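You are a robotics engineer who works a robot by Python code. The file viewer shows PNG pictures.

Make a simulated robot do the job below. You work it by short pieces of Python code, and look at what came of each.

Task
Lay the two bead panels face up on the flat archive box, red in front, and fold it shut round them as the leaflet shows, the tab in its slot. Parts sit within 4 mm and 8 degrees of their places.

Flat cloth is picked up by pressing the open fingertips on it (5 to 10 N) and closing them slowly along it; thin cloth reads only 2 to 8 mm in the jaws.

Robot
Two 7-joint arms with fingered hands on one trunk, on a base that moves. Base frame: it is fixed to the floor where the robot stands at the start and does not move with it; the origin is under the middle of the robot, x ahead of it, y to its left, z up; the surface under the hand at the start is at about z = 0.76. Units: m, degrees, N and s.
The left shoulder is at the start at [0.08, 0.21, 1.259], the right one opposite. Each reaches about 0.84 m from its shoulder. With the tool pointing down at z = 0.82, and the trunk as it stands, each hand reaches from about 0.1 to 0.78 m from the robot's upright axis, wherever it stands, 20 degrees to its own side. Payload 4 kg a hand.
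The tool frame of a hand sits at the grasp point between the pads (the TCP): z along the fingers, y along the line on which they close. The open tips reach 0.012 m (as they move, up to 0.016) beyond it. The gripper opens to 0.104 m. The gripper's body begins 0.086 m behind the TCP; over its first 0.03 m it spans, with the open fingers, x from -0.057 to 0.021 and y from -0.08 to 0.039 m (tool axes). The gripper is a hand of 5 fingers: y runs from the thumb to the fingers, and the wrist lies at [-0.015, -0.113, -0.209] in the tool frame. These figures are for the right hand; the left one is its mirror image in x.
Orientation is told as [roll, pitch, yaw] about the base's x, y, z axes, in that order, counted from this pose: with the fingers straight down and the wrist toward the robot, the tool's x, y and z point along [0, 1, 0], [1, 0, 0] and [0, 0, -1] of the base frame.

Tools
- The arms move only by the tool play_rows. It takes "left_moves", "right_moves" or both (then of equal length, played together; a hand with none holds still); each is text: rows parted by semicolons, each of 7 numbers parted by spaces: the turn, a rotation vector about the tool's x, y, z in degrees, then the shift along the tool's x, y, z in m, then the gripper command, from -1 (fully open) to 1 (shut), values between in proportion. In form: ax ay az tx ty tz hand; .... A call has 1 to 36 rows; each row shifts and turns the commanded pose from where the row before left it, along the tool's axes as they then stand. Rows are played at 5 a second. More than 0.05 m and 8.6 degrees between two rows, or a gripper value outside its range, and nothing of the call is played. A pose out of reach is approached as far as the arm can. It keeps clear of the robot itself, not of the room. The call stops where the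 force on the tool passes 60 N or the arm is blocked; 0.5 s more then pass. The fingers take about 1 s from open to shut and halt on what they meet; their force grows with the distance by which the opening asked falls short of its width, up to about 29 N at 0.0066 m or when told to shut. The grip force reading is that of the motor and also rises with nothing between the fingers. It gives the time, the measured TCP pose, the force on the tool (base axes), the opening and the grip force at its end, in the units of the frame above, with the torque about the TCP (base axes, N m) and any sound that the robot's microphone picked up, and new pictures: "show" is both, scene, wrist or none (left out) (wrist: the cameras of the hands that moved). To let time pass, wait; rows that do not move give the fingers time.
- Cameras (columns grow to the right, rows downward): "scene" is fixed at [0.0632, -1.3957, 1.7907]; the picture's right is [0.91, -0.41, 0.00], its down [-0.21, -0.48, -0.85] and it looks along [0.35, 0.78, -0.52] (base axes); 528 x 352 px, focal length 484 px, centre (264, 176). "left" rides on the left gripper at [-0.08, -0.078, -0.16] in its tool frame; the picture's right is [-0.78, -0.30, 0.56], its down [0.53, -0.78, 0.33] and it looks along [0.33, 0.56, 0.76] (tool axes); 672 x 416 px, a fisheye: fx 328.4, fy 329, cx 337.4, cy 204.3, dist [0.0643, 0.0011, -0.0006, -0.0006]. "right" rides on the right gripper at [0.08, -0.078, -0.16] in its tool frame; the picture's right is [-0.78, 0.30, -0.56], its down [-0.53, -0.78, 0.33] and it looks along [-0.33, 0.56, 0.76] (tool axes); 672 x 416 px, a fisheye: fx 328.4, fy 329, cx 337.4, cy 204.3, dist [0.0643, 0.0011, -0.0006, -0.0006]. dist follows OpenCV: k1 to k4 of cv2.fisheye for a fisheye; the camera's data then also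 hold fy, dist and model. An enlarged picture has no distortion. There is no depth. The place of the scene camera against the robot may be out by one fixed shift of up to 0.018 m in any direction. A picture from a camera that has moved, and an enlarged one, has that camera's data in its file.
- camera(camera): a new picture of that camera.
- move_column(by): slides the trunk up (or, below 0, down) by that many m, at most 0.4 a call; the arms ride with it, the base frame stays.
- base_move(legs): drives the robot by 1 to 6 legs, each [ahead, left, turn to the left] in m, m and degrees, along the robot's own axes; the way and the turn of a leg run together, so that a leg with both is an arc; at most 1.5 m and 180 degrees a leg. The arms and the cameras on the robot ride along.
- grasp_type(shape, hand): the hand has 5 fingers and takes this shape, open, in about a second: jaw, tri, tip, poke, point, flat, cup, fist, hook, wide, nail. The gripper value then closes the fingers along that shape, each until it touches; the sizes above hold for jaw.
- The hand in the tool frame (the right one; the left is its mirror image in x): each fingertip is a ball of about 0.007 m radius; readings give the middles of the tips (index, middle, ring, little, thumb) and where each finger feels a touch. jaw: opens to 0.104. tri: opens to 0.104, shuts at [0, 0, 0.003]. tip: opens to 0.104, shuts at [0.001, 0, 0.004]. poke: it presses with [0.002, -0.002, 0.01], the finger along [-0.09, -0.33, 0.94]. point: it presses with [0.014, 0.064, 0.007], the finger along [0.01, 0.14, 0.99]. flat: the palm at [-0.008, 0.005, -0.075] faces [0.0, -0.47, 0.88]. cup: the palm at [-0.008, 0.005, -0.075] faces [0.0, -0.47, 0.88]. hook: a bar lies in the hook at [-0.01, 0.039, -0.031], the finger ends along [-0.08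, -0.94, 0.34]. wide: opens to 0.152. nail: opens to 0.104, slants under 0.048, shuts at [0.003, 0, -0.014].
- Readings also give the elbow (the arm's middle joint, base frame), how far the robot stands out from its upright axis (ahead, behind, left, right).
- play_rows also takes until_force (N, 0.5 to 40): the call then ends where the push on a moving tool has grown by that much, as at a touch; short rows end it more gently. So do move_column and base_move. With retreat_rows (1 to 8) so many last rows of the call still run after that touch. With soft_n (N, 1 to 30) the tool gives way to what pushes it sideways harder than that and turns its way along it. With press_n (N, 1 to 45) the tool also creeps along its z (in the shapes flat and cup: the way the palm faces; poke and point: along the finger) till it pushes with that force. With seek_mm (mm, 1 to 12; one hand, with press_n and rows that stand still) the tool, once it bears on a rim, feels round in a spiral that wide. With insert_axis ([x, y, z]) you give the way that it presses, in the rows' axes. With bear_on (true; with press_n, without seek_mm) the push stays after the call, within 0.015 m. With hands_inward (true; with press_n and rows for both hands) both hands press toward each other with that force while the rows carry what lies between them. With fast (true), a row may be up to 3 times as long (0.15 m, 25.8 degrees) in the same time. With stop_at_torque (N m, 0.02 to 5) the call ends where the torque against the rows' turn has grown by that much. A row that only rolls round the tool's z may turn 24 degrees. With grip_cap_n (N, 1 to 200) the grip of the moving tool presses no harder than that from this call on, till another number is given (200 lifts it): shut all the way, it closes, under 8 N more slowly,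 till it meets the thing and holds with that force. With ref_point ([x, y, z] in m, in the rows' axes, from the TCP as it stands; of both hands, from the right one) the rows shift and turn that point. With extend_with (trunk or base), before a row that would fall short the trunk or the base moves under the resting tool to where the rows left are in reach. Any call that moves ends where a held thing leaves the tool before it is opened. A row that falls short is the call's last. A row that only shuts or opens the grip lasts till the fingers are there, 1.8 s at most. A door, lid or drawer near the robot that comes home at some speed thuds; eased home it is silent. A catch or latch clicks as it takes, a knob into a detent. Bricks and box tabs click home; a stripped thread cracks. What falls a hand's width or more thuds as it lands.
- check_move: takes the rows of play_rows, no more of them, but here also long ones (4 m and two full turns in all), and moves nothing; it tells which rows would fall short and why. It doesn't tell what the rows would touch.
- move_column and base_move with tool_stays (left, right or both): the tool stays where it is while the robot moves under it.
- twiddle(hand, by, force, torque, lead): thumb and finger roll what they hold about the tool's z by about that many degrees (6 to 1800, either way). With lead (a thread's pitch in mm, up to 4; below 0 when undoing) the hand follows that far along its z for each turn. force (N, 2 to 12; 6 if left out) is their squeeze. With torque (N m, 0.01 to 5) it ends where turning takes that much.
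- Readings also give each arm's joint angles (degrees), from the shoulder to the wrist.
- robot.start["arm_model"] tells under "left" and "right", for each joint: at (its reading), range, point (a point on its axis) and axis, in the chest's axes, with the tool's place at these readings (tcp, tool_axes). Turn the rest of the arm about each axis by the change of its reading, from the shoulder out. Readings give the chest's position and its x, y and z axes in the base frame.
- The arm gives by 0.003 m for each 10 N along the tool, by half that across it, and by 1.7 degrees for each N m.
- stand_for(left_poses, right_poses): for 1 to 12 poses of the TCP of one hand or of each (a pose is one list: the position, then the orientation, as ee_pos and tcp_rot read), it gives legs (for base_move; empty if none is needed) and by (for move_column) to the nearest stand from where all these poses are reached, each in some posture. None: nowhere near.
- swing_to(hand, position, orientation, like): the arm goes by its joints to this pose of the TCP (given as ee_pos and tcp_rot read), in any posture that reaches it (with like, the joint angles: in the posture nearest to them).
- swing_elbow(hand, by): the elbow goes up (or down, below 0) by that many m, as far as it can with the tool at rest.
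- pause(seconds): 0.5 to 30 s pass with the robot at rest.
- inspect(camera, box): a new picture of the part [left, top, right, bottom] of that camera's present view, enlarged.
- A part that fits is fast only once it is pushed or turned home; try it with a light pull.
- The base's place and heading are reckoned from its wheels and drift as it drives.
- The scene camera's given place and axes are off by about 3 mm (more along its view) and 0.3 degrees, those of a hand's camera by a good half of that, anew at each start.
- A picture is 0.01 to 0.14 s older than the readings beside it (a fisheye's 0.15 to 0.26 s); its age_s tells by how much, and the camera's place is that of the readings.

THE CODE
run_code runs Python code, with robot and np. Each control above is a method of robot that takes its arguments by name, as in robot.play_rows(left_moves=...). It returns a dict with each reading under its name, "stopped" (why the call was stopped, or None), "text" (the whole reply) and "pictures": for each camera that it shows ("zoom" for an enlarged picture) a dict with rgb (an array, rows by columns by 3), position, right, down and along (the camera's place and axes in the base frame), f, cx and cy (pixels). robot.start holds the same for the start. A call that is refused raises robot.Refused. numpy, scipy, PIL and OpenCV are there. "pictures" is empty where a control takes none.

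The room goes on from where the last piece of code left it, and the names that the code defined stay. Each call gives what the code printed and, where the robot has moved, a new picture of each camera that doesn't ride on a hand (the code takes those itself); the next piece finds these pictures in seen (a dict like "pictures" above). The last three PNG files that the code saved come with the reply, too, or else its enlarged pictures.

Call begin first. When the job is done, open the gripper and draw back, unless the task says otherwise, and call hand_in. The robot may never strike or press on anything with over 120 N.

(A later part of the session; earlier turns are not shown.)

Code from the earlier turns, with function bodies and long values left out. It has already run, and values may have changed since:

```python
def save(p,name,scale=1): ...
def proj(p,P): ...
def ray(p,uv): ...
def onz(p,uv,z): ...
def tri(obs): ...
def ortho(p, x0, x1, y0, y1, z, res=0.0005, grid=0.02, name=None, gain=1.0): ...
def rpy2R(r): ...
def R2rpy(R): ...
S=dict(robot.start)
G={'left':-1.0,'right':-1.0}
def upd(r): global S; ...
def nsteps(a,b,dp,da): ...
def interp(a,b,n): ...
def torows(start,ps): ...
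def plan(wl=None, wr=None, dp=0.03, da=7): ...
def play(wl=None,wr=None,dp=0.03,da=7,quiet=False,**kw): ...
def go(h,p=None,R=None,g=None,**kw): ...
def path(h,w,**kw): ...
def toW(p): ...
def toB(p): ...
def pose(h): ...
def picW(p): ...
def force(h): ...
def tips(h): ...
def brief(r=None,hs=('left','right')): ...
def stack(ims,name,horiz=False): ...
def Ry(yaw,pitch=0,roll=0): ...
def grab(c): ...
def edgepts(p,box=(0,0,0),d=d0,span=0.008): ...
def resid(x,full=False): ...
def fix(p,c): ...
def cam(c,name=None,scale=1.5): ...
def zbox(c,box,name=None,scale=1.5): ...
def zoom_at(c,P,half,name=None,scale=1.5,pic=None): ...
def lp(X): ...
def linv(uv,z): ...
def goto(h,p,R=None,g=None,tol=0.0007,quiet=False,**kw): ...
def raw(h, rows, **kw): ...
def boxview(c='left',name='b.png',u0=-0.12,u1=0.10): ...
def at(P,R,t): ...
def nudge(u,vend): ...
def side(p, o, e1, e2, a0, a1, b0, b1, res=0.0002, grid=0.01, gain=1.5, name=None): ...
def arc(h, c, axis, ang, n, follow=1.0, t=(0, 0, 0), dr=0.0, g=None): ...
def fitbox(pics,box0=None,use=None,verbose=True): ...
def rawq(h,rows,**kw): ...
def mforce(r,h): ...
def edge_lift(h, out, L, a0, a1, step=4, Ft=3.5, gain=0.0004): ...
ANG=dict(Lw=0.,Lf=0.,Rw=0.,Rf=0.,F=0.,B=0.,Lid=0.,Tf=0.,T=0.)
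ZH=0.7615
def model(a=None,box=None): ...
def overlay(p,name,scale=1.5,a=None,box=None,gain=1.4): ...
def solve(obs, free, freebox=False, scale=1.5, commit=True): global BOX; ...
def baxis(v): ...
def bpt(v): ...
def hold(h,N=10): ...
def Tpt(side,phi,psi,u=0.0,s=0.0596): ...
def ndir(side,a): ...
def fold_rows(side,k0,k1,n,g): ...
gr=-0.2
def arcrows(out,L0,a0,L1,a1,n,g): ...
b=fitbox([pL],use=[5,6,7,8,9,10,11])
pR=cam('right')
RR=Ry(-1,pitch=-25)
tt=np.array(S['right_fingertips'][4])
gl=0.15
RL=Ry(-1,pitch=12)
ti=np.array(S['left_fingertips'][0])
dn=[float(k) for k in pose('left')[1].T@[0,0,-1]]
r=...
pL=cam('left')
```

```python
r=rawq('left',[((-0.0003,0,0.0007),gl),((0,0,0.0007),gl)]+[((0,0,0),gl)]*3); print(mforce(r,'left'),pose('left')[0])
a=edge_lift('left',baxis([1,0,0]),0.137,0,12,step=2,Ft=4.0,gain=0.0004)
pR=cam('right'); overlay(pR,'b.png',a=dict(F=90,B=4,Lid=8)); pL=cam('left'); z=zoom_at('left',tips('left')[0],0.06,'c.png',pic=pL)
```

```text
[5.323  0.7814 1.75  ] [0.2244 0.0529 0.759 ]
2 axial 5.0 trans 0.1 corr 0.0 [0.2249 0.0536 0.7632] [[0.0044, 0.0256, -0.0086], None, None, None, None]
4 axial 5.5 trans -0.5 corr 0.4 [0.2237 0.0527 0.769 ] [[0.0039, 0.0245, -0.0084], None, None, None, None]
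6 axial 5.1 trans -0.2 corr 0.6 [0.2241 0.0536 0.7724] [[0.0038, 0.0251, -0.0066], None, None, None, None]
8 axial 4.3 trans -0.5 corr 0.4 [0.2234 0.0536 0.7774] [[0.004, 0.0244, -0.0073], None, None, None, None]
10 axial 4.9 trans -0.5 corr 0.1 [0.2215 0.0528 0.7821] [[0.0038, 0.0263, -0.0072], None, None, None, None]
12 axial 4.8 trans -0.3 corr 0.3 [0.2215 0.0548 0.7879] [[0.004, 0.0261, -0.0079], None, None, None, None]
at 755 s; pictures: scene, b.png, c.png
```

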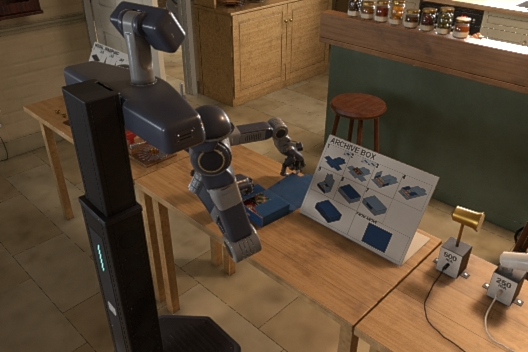

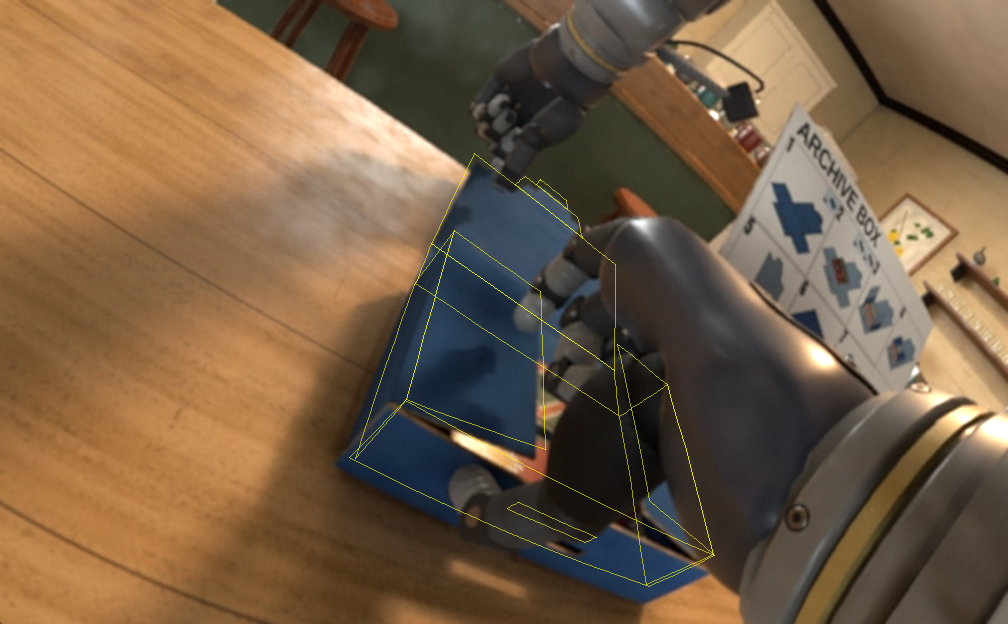

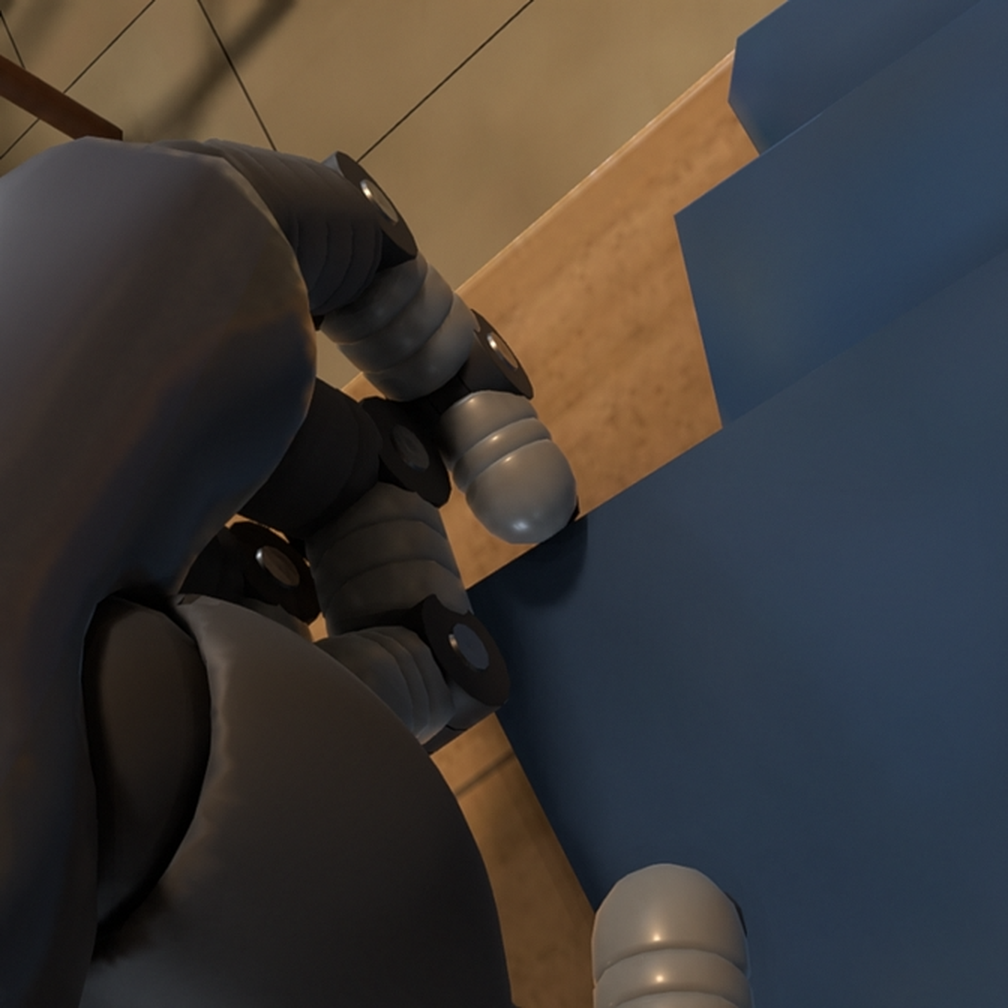

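```python
a=edge_lift('left',baxis([1,0,0]),0.137,12,42,step=3,Ft=3.8,gain=0.0004)
pR=cam('right'); overlay(pR,'b.png',a=dict(F=90,B=8,Lid=32))
o=baxis([1,0,0])
r=rawq('left',arcrows(o,0.137,42,0.137,28,8,gl)+arcrows(o,0.137,28,0.155,24,5,gl)+[((0,0,0),gl)]*3); brief(r,['left'])
robot.pause(seconds=2)
pR=cam('right'); overlay(pR,'a.png',a=dict(F=90,B=1,Lid=16))
pL=cam('left'); overlay(pL,'c.png',a=dict(F=90,B=1,Lid=16));
```

```text
15 axial 5.3 trans -0.6 corr 0.0 [0.2213 0.0552 0.7939] [[0.0026, 0.0245, -0.007], None, None, None, None]
18 axial 5.5 trans -0.6 corr 0.6 [0.2191 0.0542 0.8023] [[0.0027, 0.0253, -0.0084], None, None, None, None]
21 axial 4.2 trans -0.8 corr 0.7 [0.2177 0.0521 0.809 ] [[0.0029, 0.0234, -0.0076], None, None, None, None]
24 axial 4.4 trans -1.1 corr 0.2 [0.2152 0.0533 0.8149] [[0.0039, 0.0264, -0.0079], None, None, None, None]
27 axial 4.5 trans -0.7 corr 0.2 [0.2114 0.0537 0.8222] [[0.0044, 0.0251, -0.0073], None, None, None, None]
30 axial 4.0 trans -0.7 corr 0.3 [0.2096 0.0526 0.8284] [[0.004, 0.0255, -0.007], None, None, None, None]
33 axial 4.0 trans -0.3 corr 0.1 [0.205  0.0532 0.8353] [[0.0028, 0.0256, -0.0073], None, None, None, None]
36 axial 3.7 trans -0.7 corr 0.1 [0.2008 0.054  0.8415] [[0.0016, 0.0252, -0.0069], None, None, None, None]
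39 axial 4.2 trans -0.5 corr -0.1 [0.1952 0.0531 0.8462] [[-0.0008, 0.0266, -0.0077], None, None, None, None]
42 axial 2.2 trans -0.9 corr 0.2 [0.1924 0.0529 0.8519] [[-0.0033, 0.0259, -0.0058], None, None, None, None]
left p [0.2313 0.0527 0.8228] rpy [-0.1 12.1 -1. ] F [-0.2  0.3  0.6] M [-0.04  0.   -0.01] w 0.0429 g 0.0 J [-14.7, 54.3, -6.4, 38.7, -2.8, -68.8, 19.0]
   > left_mean force: [-0.15, -0.1, -0.24]
   > right_mean force: [-0.19, -0.07, -0.1]
at 772 s; pictures: scene, b.png, a.png, c.png
```

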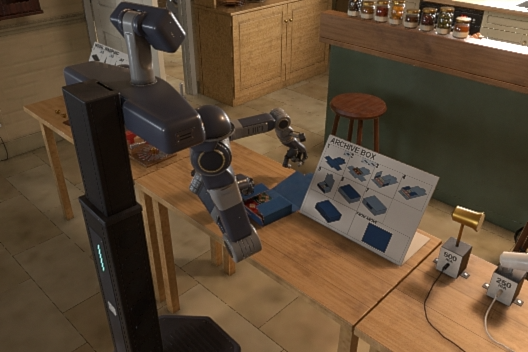

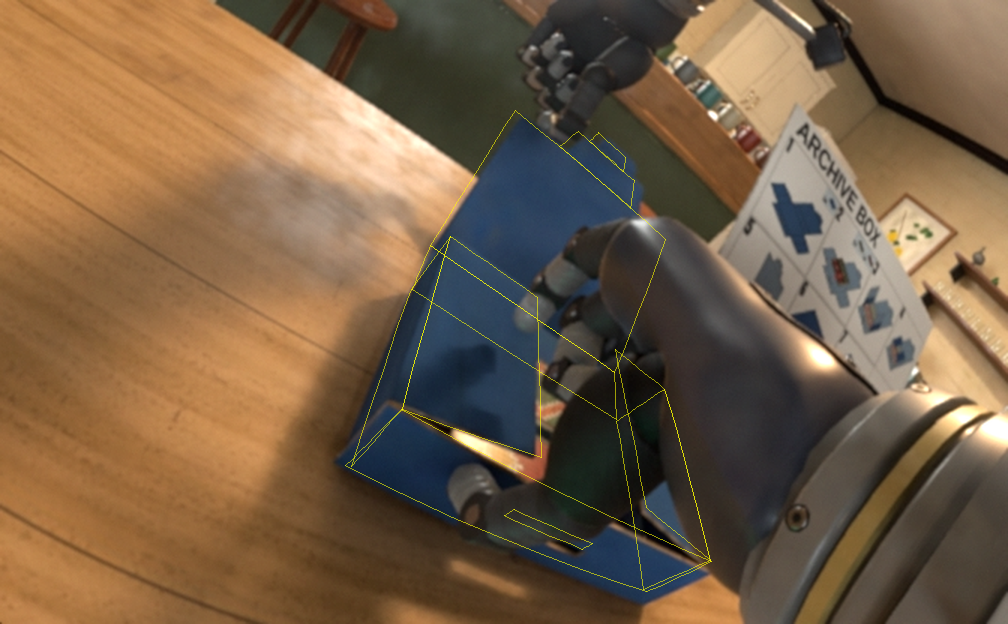

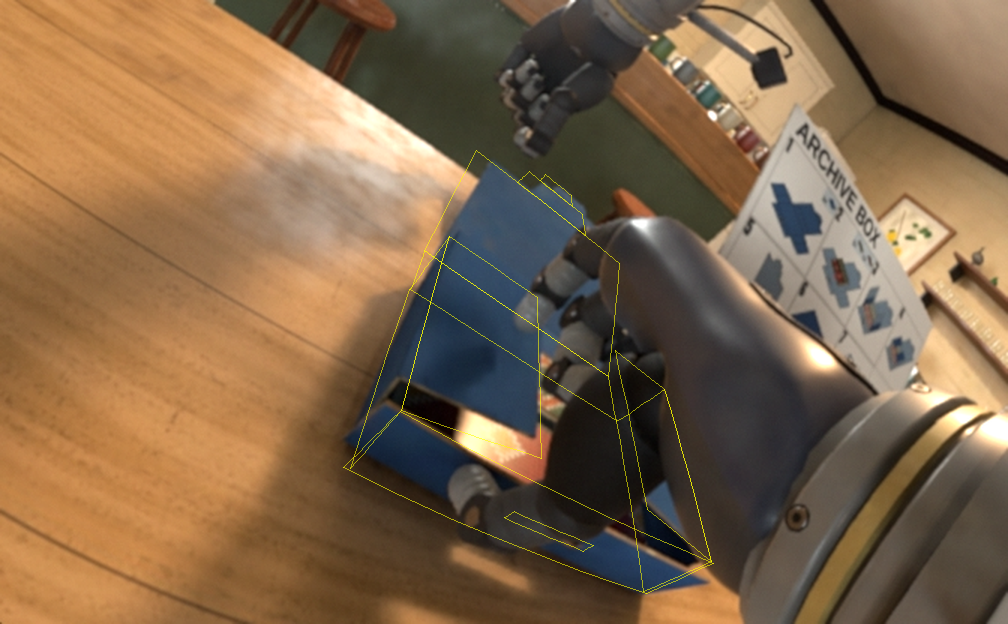

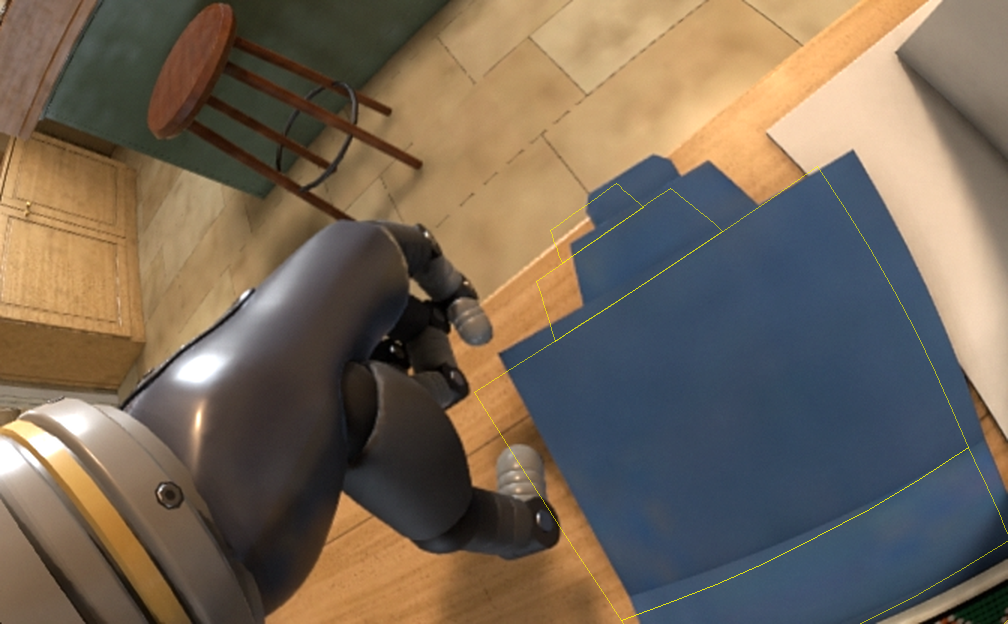

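```python
ANG.update(F=75,B=1,Lid=16)
solve([(pL,{'Lid1l':(498,354),'Lid1r':(853,150),'Tf1r':(709,161),'Tf1l':(571,243),'B1l':(634,601)}),(pR,{'F0l':(345,440),'Lw1f':(396,379),'Lf1f':(535,437),'F1r':(708,583),'F0r':(645,592),'Lid1l':(489,162)})],['B','Lid','F'],True)
overlay(pL,'a.png'); overlay(pR,'b.png')
z=zoom_at('left',[0.17,-0.10,0.77],0.10,pic=pL); overlay(z,'c.png'); P,_=model(); print(P['Lid1r'],P['B1r'])
```

```text
{'B': 1.2, 'Lid': 13.7, 'F': 76.6} box [ 0.0122 -0.0062] -5.1 res mm [0.9 0.6 0.6 0.6 3.7 1.2 1.3 1.7 1.3 2.2 1.2]
[ 0.246  -0.1155  0.7972] [ 0.1164 -0.1039  0.7625]
at 772 s; pictures: a.png, b.png, c.png
```

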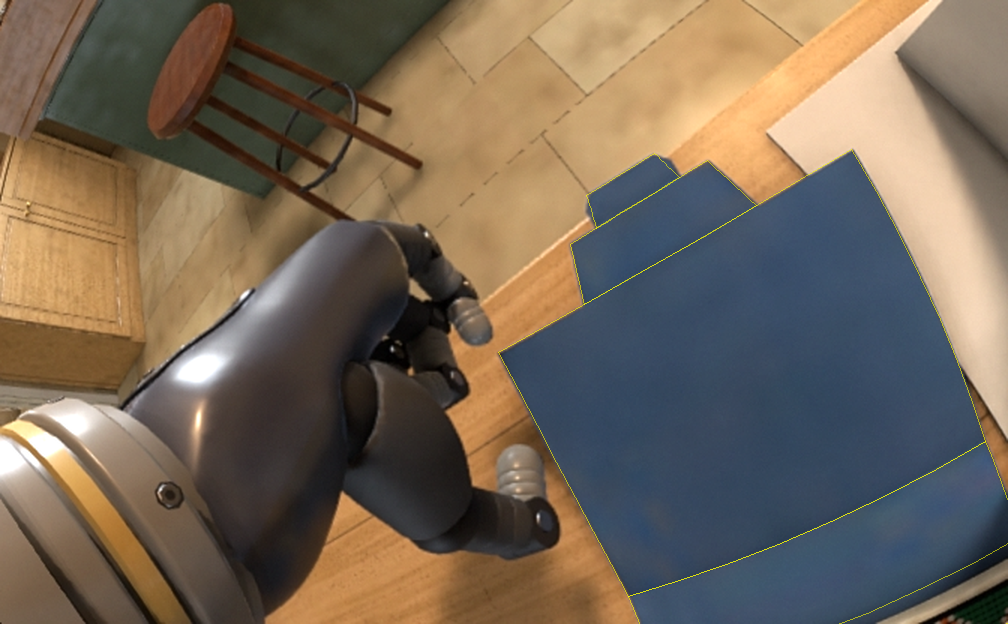

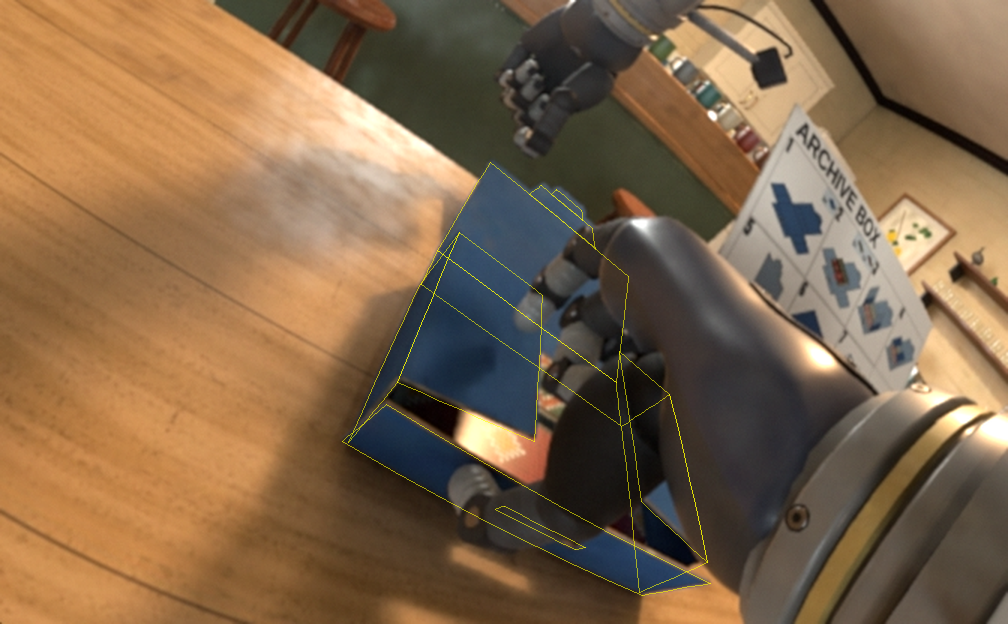

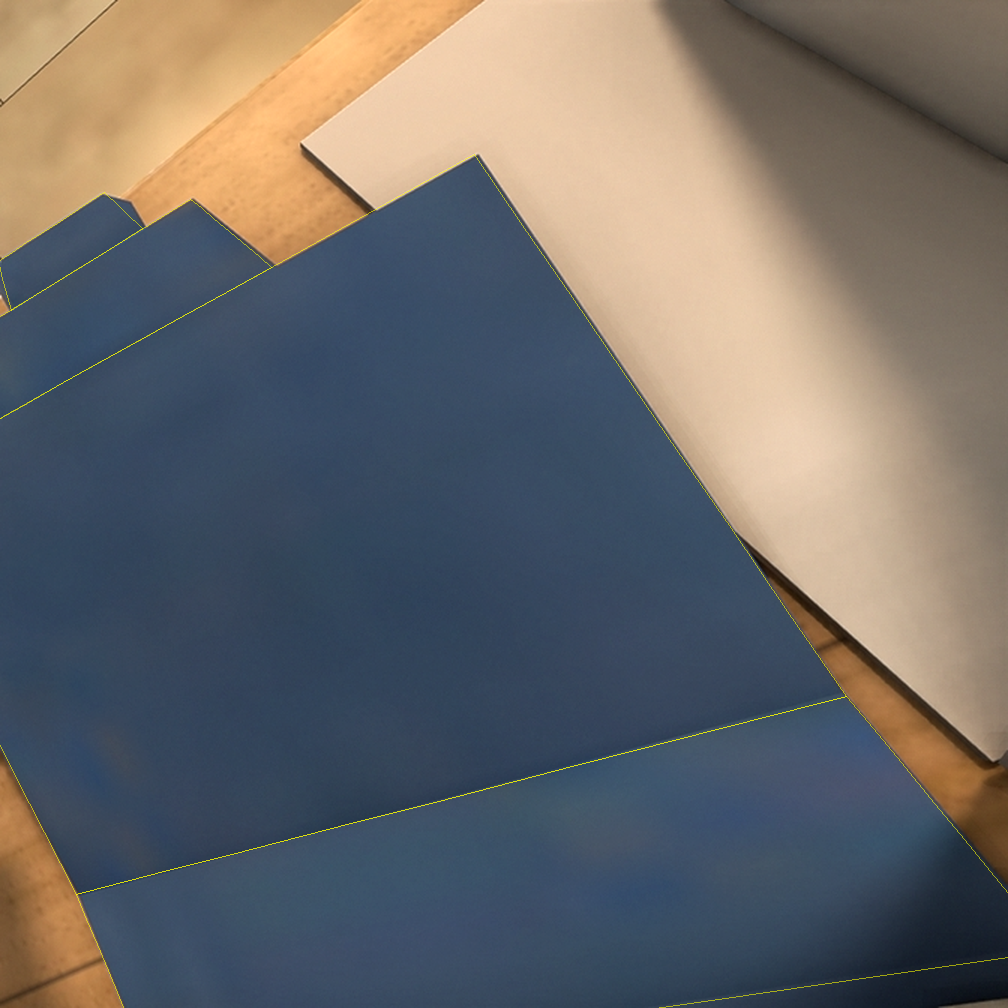

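```python
raw('left',[((0,0.005,0.01),gl)]*3)
raw('right',[((-0.005,0,0),gr)]*6)
RR=Ry(0,pitch=-25)
goto('right',at([-0.098,-0.07,0.794],RR,tt),RR,dp=0.02)
r=raw('right',[((0.002,0,0),gr)]*11+[((0,0,0),gr)]*2)
r=raw('right',[((0.0015,0,0),gr)]*12+[((0,0,0),gr)]*2); print(tips('right')[4])
pL=cam('left'); overlay(pL,'a.png'); pR=cam('right'); overlay(pR,'b.png');
```

```text
left p [0.2316 0.067  0.8526] rpy [-0.2 12.  -1. ] F [-0.2 -1.   0. ] M [ 0.02  0.   -0.01] w 0.0429 g 0.1 J [-13.0, 54.3, -6.0, 44.5, -2.2, -74.4, 16.7]
right p [-0.0593  0.0472  0.8079] rpy [  0.4 -24.7  -1.1] F [-0.7  1.5  1.1] M [ 0.01 -0.    0.04] w 0.0623 g 0.0 J [36.0, 15.2, -117.6, 99.0, -48.1, -85.2, 85.7]
right p [-0.0606 -0.0681  0.8059] rpy [  0.4 -25.   -0.3] F [ 1.4 -0.3  0.4] M [0.03 0.02 0.  ] w 0.0623 g 0.1 J [54.4, 43.2, -145.7, 112.9, -38.8, -86.2, 104.0]
right p [-0.0383 -0.0682  0.8075] rpy [  0.4 -25.   -0.3] F [-0.7 -0.2 -0.3] M [ 0.01 -0.01 -0.01] w 0.0623 g 0.1 J [53.6, 43.7, -141.0, 111.3, -36.4, -82.7, 102.2]
   > left_mean force: [-0.08, -0.13, 0.14]
   > right_mean force: [-0.81, 0.23, 0.18]
   > right_touch: [-, -, -, -, [-0.0012, -0.032, -0.0027]]
right p [-0.021  -0.0695  0.8065] rpy [  0.4 -25.   -0.3] F [-1.3 -0.3 -0.7] M [-0.   -0.03 -0.01] w 0.0619 g 0.0 J [53.0, 44.2, -137.5, 109.7, -34.6, -79.9, 101.0]
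   > left_mean force: [-0.21, 0.07, -0.07]
   > right_mean force: [-0.3, -0.15, -0.58]
   > right_touch: [-, -, -, -, [-0.0001, -0.0311, -0.0019]]
[-0.0585 -0.0691  0.7947]
at 783 s; pictures: scene, a.png, b.png
```

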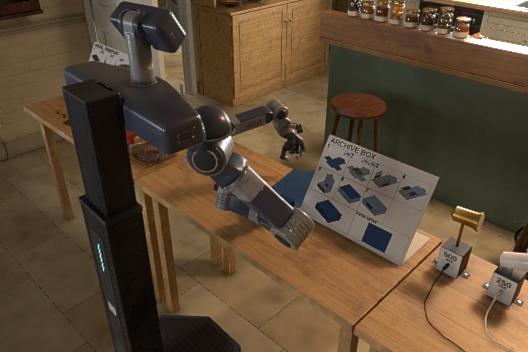

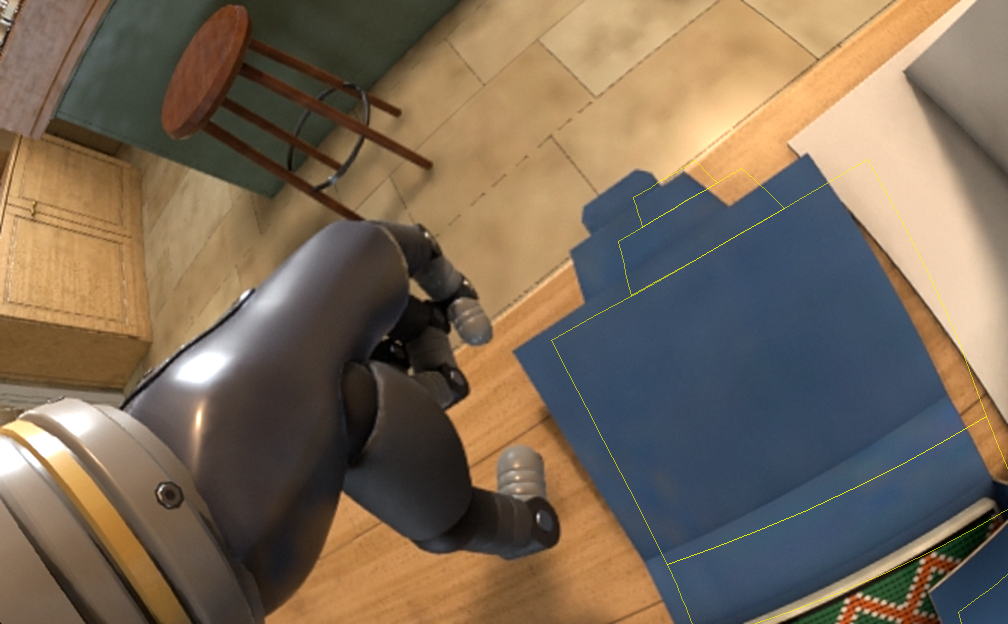

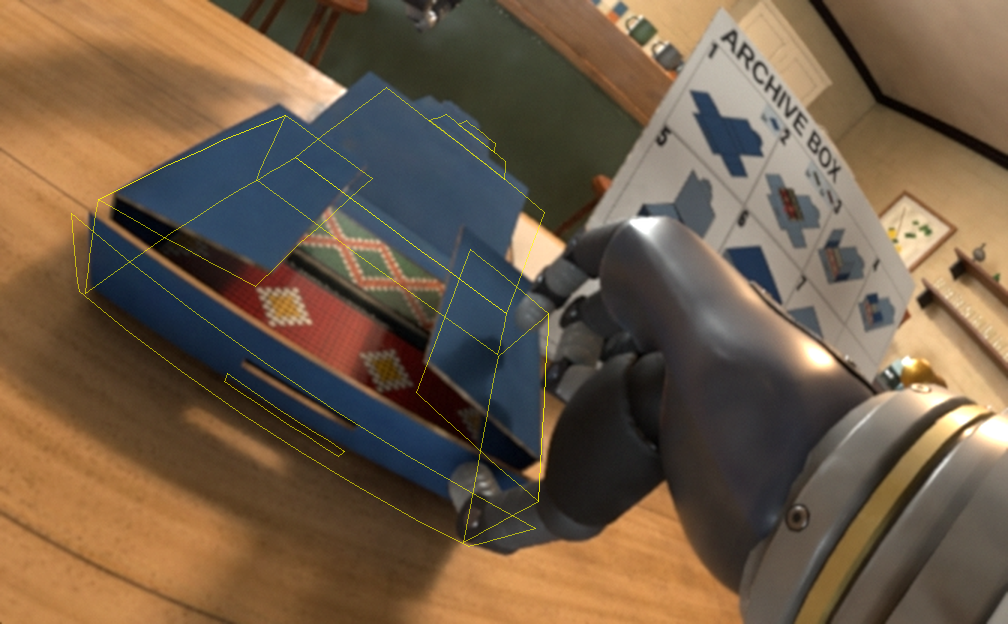

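```python
solve([(pL,{'Lid1l':(514,351),'Lid1r':(808,154),'Tf1r':(684,171),'Tf1l':(571,255)}),(pR,{'F0l':(88,283),'Lw1f':(113,198),'F1l':(92,213),'Lid1l':(371,72),'Lw1b':(278,104),'Rf1b':(461,228),'Rf1f':(425,361)})],['B','Lid','F','Rf'],True)
overlay(pL,'a.png'); overlay(pR,'b.png'); P,_=model(); print(P['Lid1r'],P['B1r'],P['Lid1l'])
```

```text
{'B': -3.4, 'Lid': 20.5, 'F': 76.9, 'Rf': 86.9} box [ 0.0248 -0.003 ] -0.94 res mm [0.7 0.5 0.6 1.4 1.3 1.3 1.8 1.5 0.2 1.2 1.4]
[ 0.2645 -0.0949  0.7984] [ 0.1357 -0.0928  0.7587] [0.2674 0.081  0.7984]
at 783 s; pictures: a.png, b.png
```

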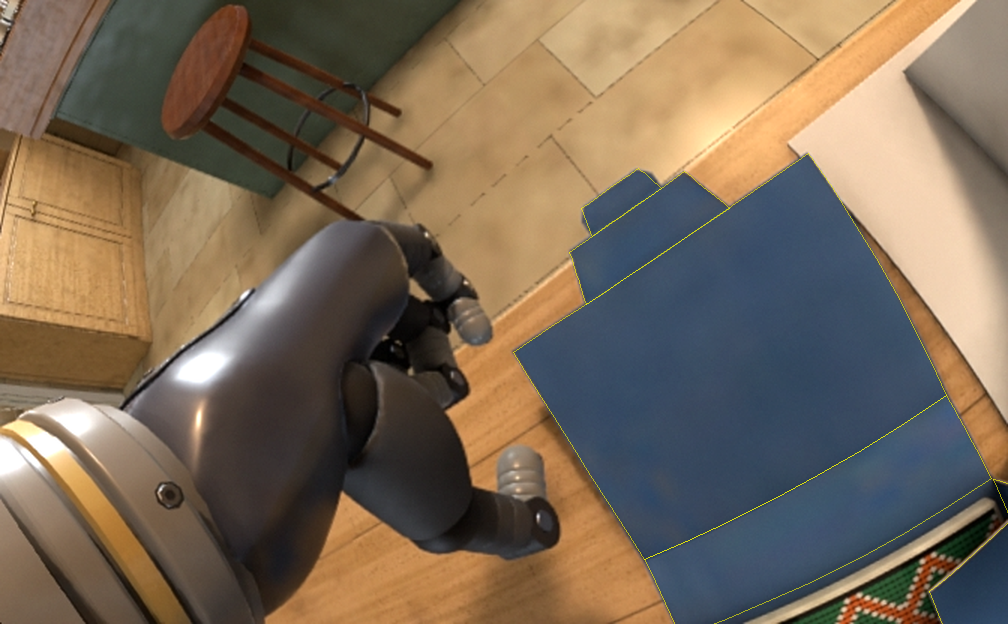

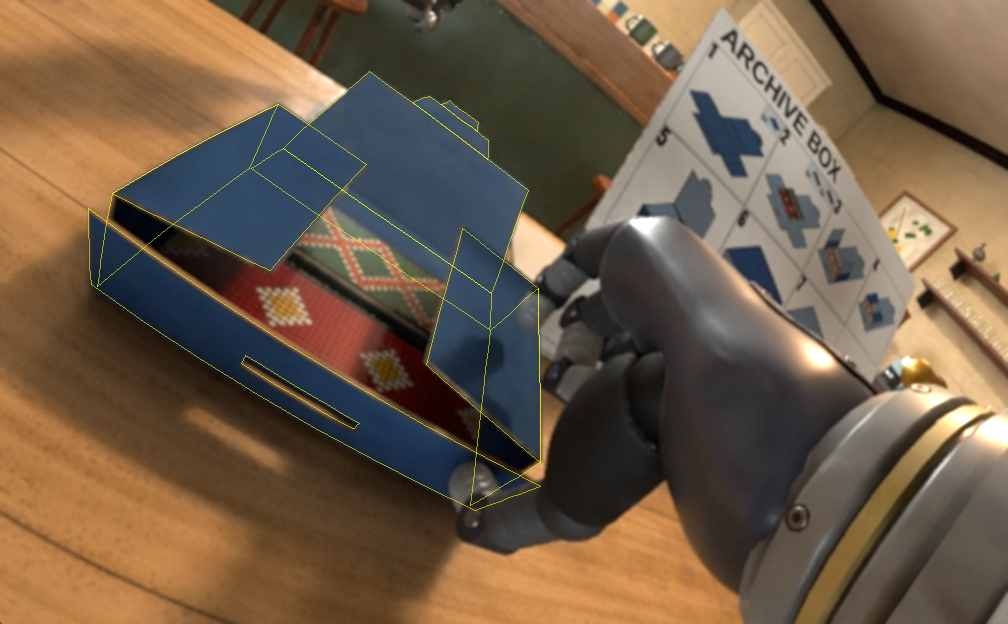

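```python
ANG.update(B=0,Lid=16,F=72)
raw('right',[((-0.005,0,0.001),gr)]*5+[((0,0,0.012),gr)]*4)
goto('right',[-0.01,-0.09,0.86],Ry(-1,pitch=0),quiet=True)
r=upd(robot.grasp_type(shape='tip',hand='right')); G['right']=-1
go('right',g=-0.08,quiet=True); go('right',g=-0.08,quiet=True); ft=np.array(S['right_fingertips']); print(ft)
c=bpt([-0.02,-0.0895,0.825]); RR=Ry(-1,pitch=0)
goto('right',c,RR); print(tips('right')[[0,4]])
pR=cam('right'); z=zoom_at('right',c,0.08,pic=pR); overlay(z,'a.png')
hold('right',8)
pR=cam('right'); z=zoom_at('right',c,0.08,pic=pR); overlay(z,'b.png')
gl=-0.3; go('left',g=gl,quiet=True); go('left',g=gl,quiet=True); ti=np.array(S['left_fingertips'][0]); print(ti)
RL=Ry(-1,pitch=17)
goto('left',at([0.283,0.062,0.83],RL,ti),RL)
pL=cam('left'); overlay(pL,'c.png');
```

```text
right p [-0.0446 -0.0696  0.8611] rpy [  0.4 -25.   -0.3] F [0.6 0.1 0.8] M [ 0.01 -0.01 -0.01] w 0.0622 g 0.1 J [54.2, 45.0, -137.3, 121.6, -33.4, -88.2, 94.2]
[[ 0.0013  0.035   0.0041]
 [-0.0092 -0.0037 -0.0472]
 [-0.0247 -0.0066 -0.0549]
 [-0.0367 -0.0081 -0.0612]
 [ 0.0003 -0.0359  0.0022]]
right p [ 0.0036 -0.0928  0.8251] rpy [ 0.  -0.3 -1.5] F [-0.3 -0.1 -0.4] M [-0.07  0.02  0.  ] w 0.0544 g 0.0 J [51.8, 46.4, -108.0, 111.4, 8.6, -78.3, 70.0]
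[[ 0.0387 -0.0925  0.8212]
 [-0.0322 -0.0916  0.8227]]
right p [ 0.0046 -0.0944  0.8186] rpy [ 0.  -0.4 -1.4] F [-1.2  0.3  0.2] M [ 0.02 -0.02 -0.02] w 0.054 g 0.1 J [52.3, 46.0, -108.9, 110.5, 8.0, -77.2, 70.1]
   > stopped in row 10 (right hand): the force on the tool changed by as much as was asked; the commanded pose now lies on the row's line, as far along as the tool got
right p [ 0.0038 -0.0925  0.8163] rpy [ 0.2 -0.3 -1.4] F [ 0.  -0.5  6.7] M [ 0.01  0.16 -0.02] w 0.0559 g 0.1 J [52.4, 45.8, -108.9, 110.2, 7.9, -76.7, 70.0]
   > left_mean force: [-0.01, 0.0, -0.17]
   > right_mean force: [0.08, 0.28, 7.0]
   > right_still pressing with: 8
   > right_touch: [[0.0035, 0.0381, 0.0124], -, -, -, [0.0013, -0.0401, 0.0106]]
[0.0009 0.0407 0.0019]
left p [0.2443 0.0618 0.8424] rpy [ 0.2 17.6 -1. ] F [-0.3  0.2 -0.7] M [ 0.03  0.01 -0.04] w 0.067 g 0.1 J [-13.8, 64.2, -5.1, 25.4, -0.7, -70.6, 16.0]
   > right_still pressing with: 8
   > right_touch: [-, -, -, -, [0.0023, -0.0397, 0.0123]]
at 801 s; pictures: scene, a.png, b.png, c.png
```

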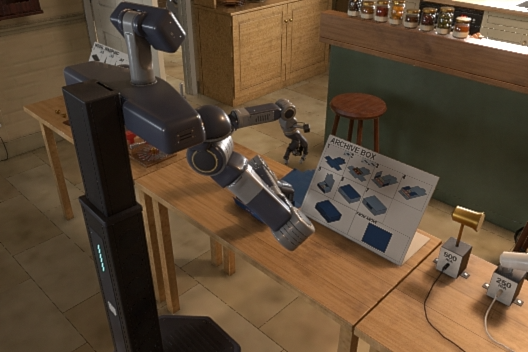

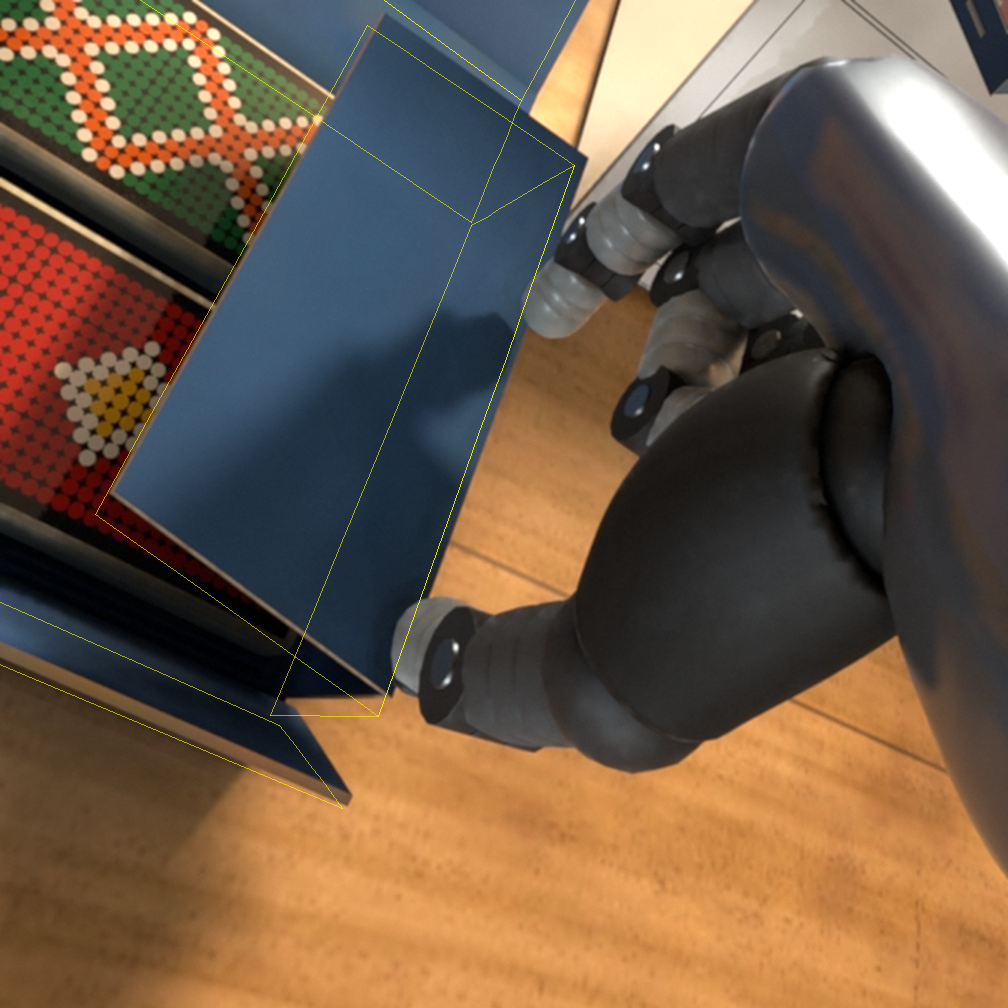

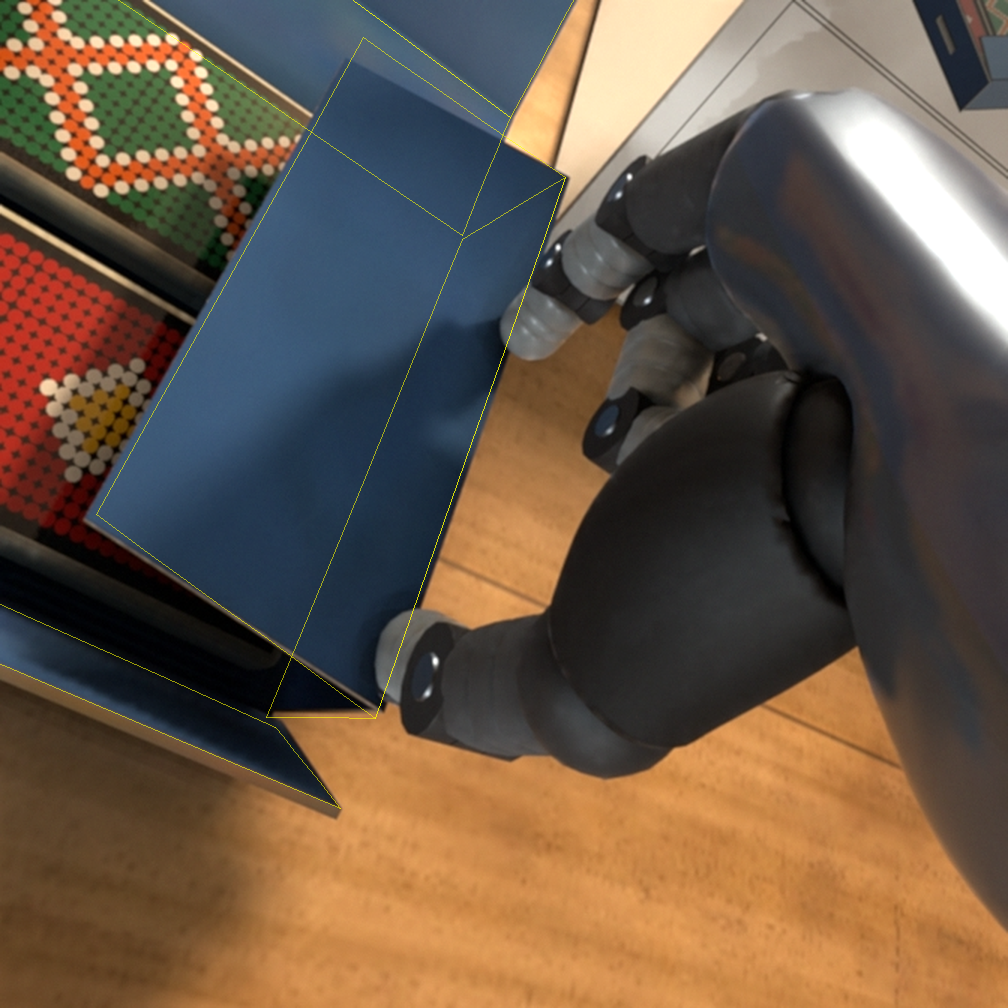

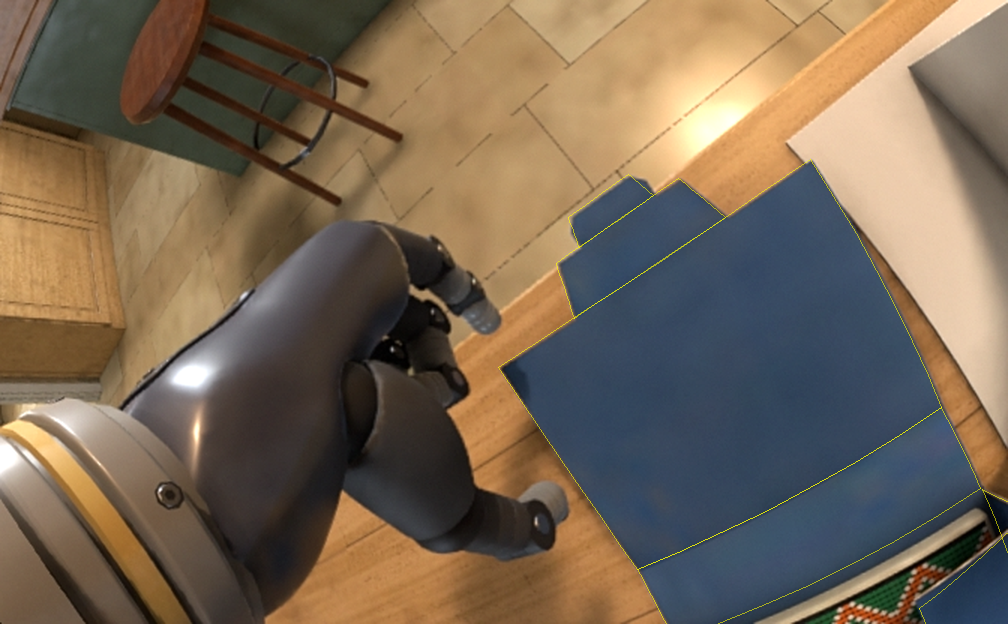

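```python
g=G['right']
r=rawq('right',[((0,0,0),g,(0,0.4,0))]*2+[((0,0,0),g)]*8,press_n=9,bear_on=True); brief(r,['right'])
gl=-0.15; go('left',g=gl,quiet=True); go('left',g=gl,quiet=True); ti=np.array(S['left_fingertips'][0]); print(ti)
RL=Ry(-1,pitch=16)
go('left',at([0.280,0.062,0.784],RL,ti),RL,dp=0.008); print(tips('left')[[0,4]])
go('left',at([0.260,0.062,0.783],RL,ti),RL,dp=0.004); print(tips('left')[[0,4]])
hB=bpt([0.0657,0,ZH]); aB=baxis([0,-1,0])
r=path('left',arc('left',hB,aB,36,18,follow=0.0,t=ti,dr=-0.003)+[(None,None)]*3)
print(tips('left')[0])
pL=cam('left'); overlay(pL,'c.png',a=dict(B=24,Lid=28)); pR=cam('right'); overlay(pR,'b.png',a=dict(B=24,Lid=28));
```

```text
right p [ 0.0043 -0.0925  0.8163] rpy [ 0.   0.  -1.5] F [-1.5  0.3  8.4] M [ 0.02 -0.13 -0.03] w 0.0562 g 0.1 J [52.1, 45.8, -108.4, 109.9, 8.5, -76.9, 69.5]
   > left_mean force: [0.06, -0.03, 0.11]
   > right_mean force: [-1.25, -0.42, 8.95]
   > right_still pressing with: 9
   > right_touch: [[0.0022, 0.0376, 0.0118], -, -, -, [0.0, -0.0405, 0.0121]]
[-0.0003  0.0371 -0.0049]
left p [0.2425 0.0627 0.7893] rpy [ 0.1 15.9 -0.9] F [ 0.2  0.6 -0.4] M [-0.   -0.01  0.  ] w 0.0596 g 0.0 J [-14.1, 61.5, -5.4, 19.7, -1.4, -60.9, 17.4]
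   > right_still pressing with: 9
   > right_touch: [[0.0024, 0.0404, 0.011], -, -, -, [0.0, -0.0407, 0.0114]]
[[0.2795 0.0618 0.7838]
 [0.2082 0.0635 0.8059]]
left p [0.2235 0.0626 0.7888] rpy [ 0.1 15.9 -0.9] F [0.4 0.1 0.3] M [-0.01 -0.02  0.02] w 0.0596 g 0.1 J [-14.0, 55.1, -5.6, 31.5, -1.8, -66.3, 17.9]
   > right_still pressing with: 9
   > right_touch: [[0.0006, 0.0323, 0.0128], -, -, -, [-0.0019, -0.0344, 0.0113]]
[[0.2605 0.0617 0.7833]
 [0.1891 0.0634 0.8054]]
left p [0.1757 0.0653 0.8826] rpy [ 0.  15.9 -0.9] F [ 0.2 -0.6 -0.6] M [0.03 0.01 0.01] w 0.0596 g 0.2 J [-13.9, 48.8, -5.7, 60.6, -2.0, -89.1, 17.5]
   > left_mean force: [0.3, 0.08, -0.29]
   > left_touch: [[0.0003, 0.03, -0.0084], -, -, -, -]
   > right_mean force: [-0.97, -0.59, 9.07]
   > right_still pressing with: 9
   > right_touch: [[0.0018, 0.0319, 0.0112], -, -, -, [-0.0029, -0.0365, 0.0113]]
[0.2124 0.0654 0.8787]
at 813 s; pictures: scene, c.png, b.png
```

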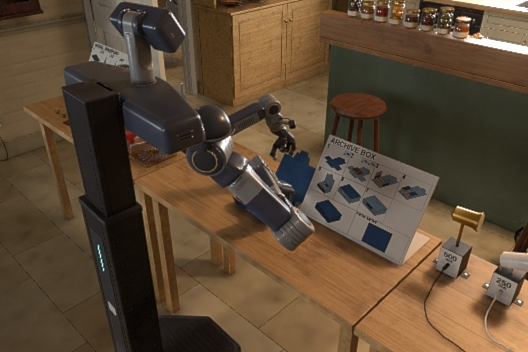

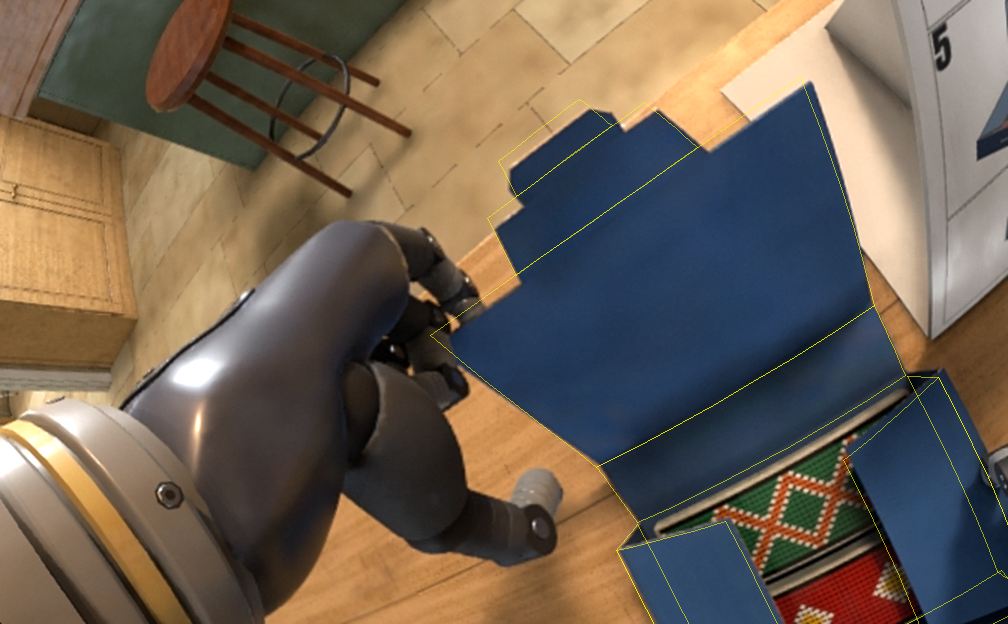

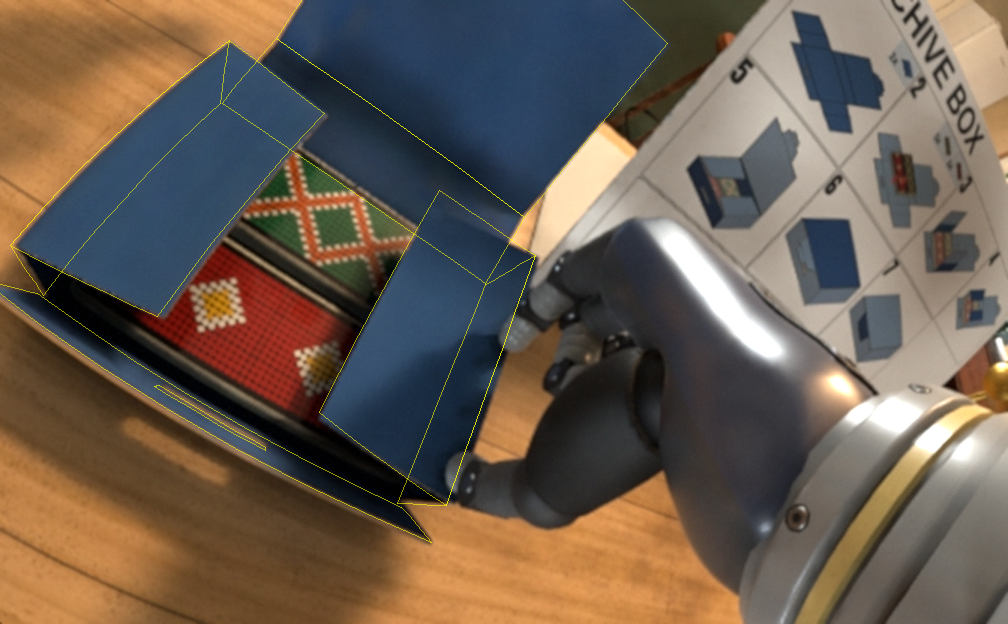

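```python
r=path('left',arc('left',hB,aB,42,21,follow=0.35,t=ti,dr=-0.004)+[(None,None)]*3)
print(tips('left')[0])
pL=cam('left'); overlay(pL,'c.png',a=dict(B=62,Lid=32)); pR=cam('right'); overlay(pR,'b.png',a=dict(B=62,Lid=32));
```

```text
left p [0.0679 0.0651 0.9197] rpy [-0.2  1.5 -1. ] F [ 0.7 -0.8  0.1] M [-0.01 -0.01  0.03] w 0.06 g 0.1 J [-16.4, 25.8, -10.3, 102.8, -10.3, -95.6, 22.3]
   > left_mean force: [0.54, 0.27, -0.17]
   > left_touch: [[0.0007, 0.0306, -0.0045], -, -, -, -]
   > right_mean force: [-0.79, -1.32, 8.45]
   > right_still pressing with: 9
   > right_touch: [[0.0009, 0.0329, 0.0108], -, -, -, [-0.0027, -0.0364, 0.0109]]
[0.1057 0.0648 0.9239]
at 818 s; pictures: scene, c.png, b.png
```

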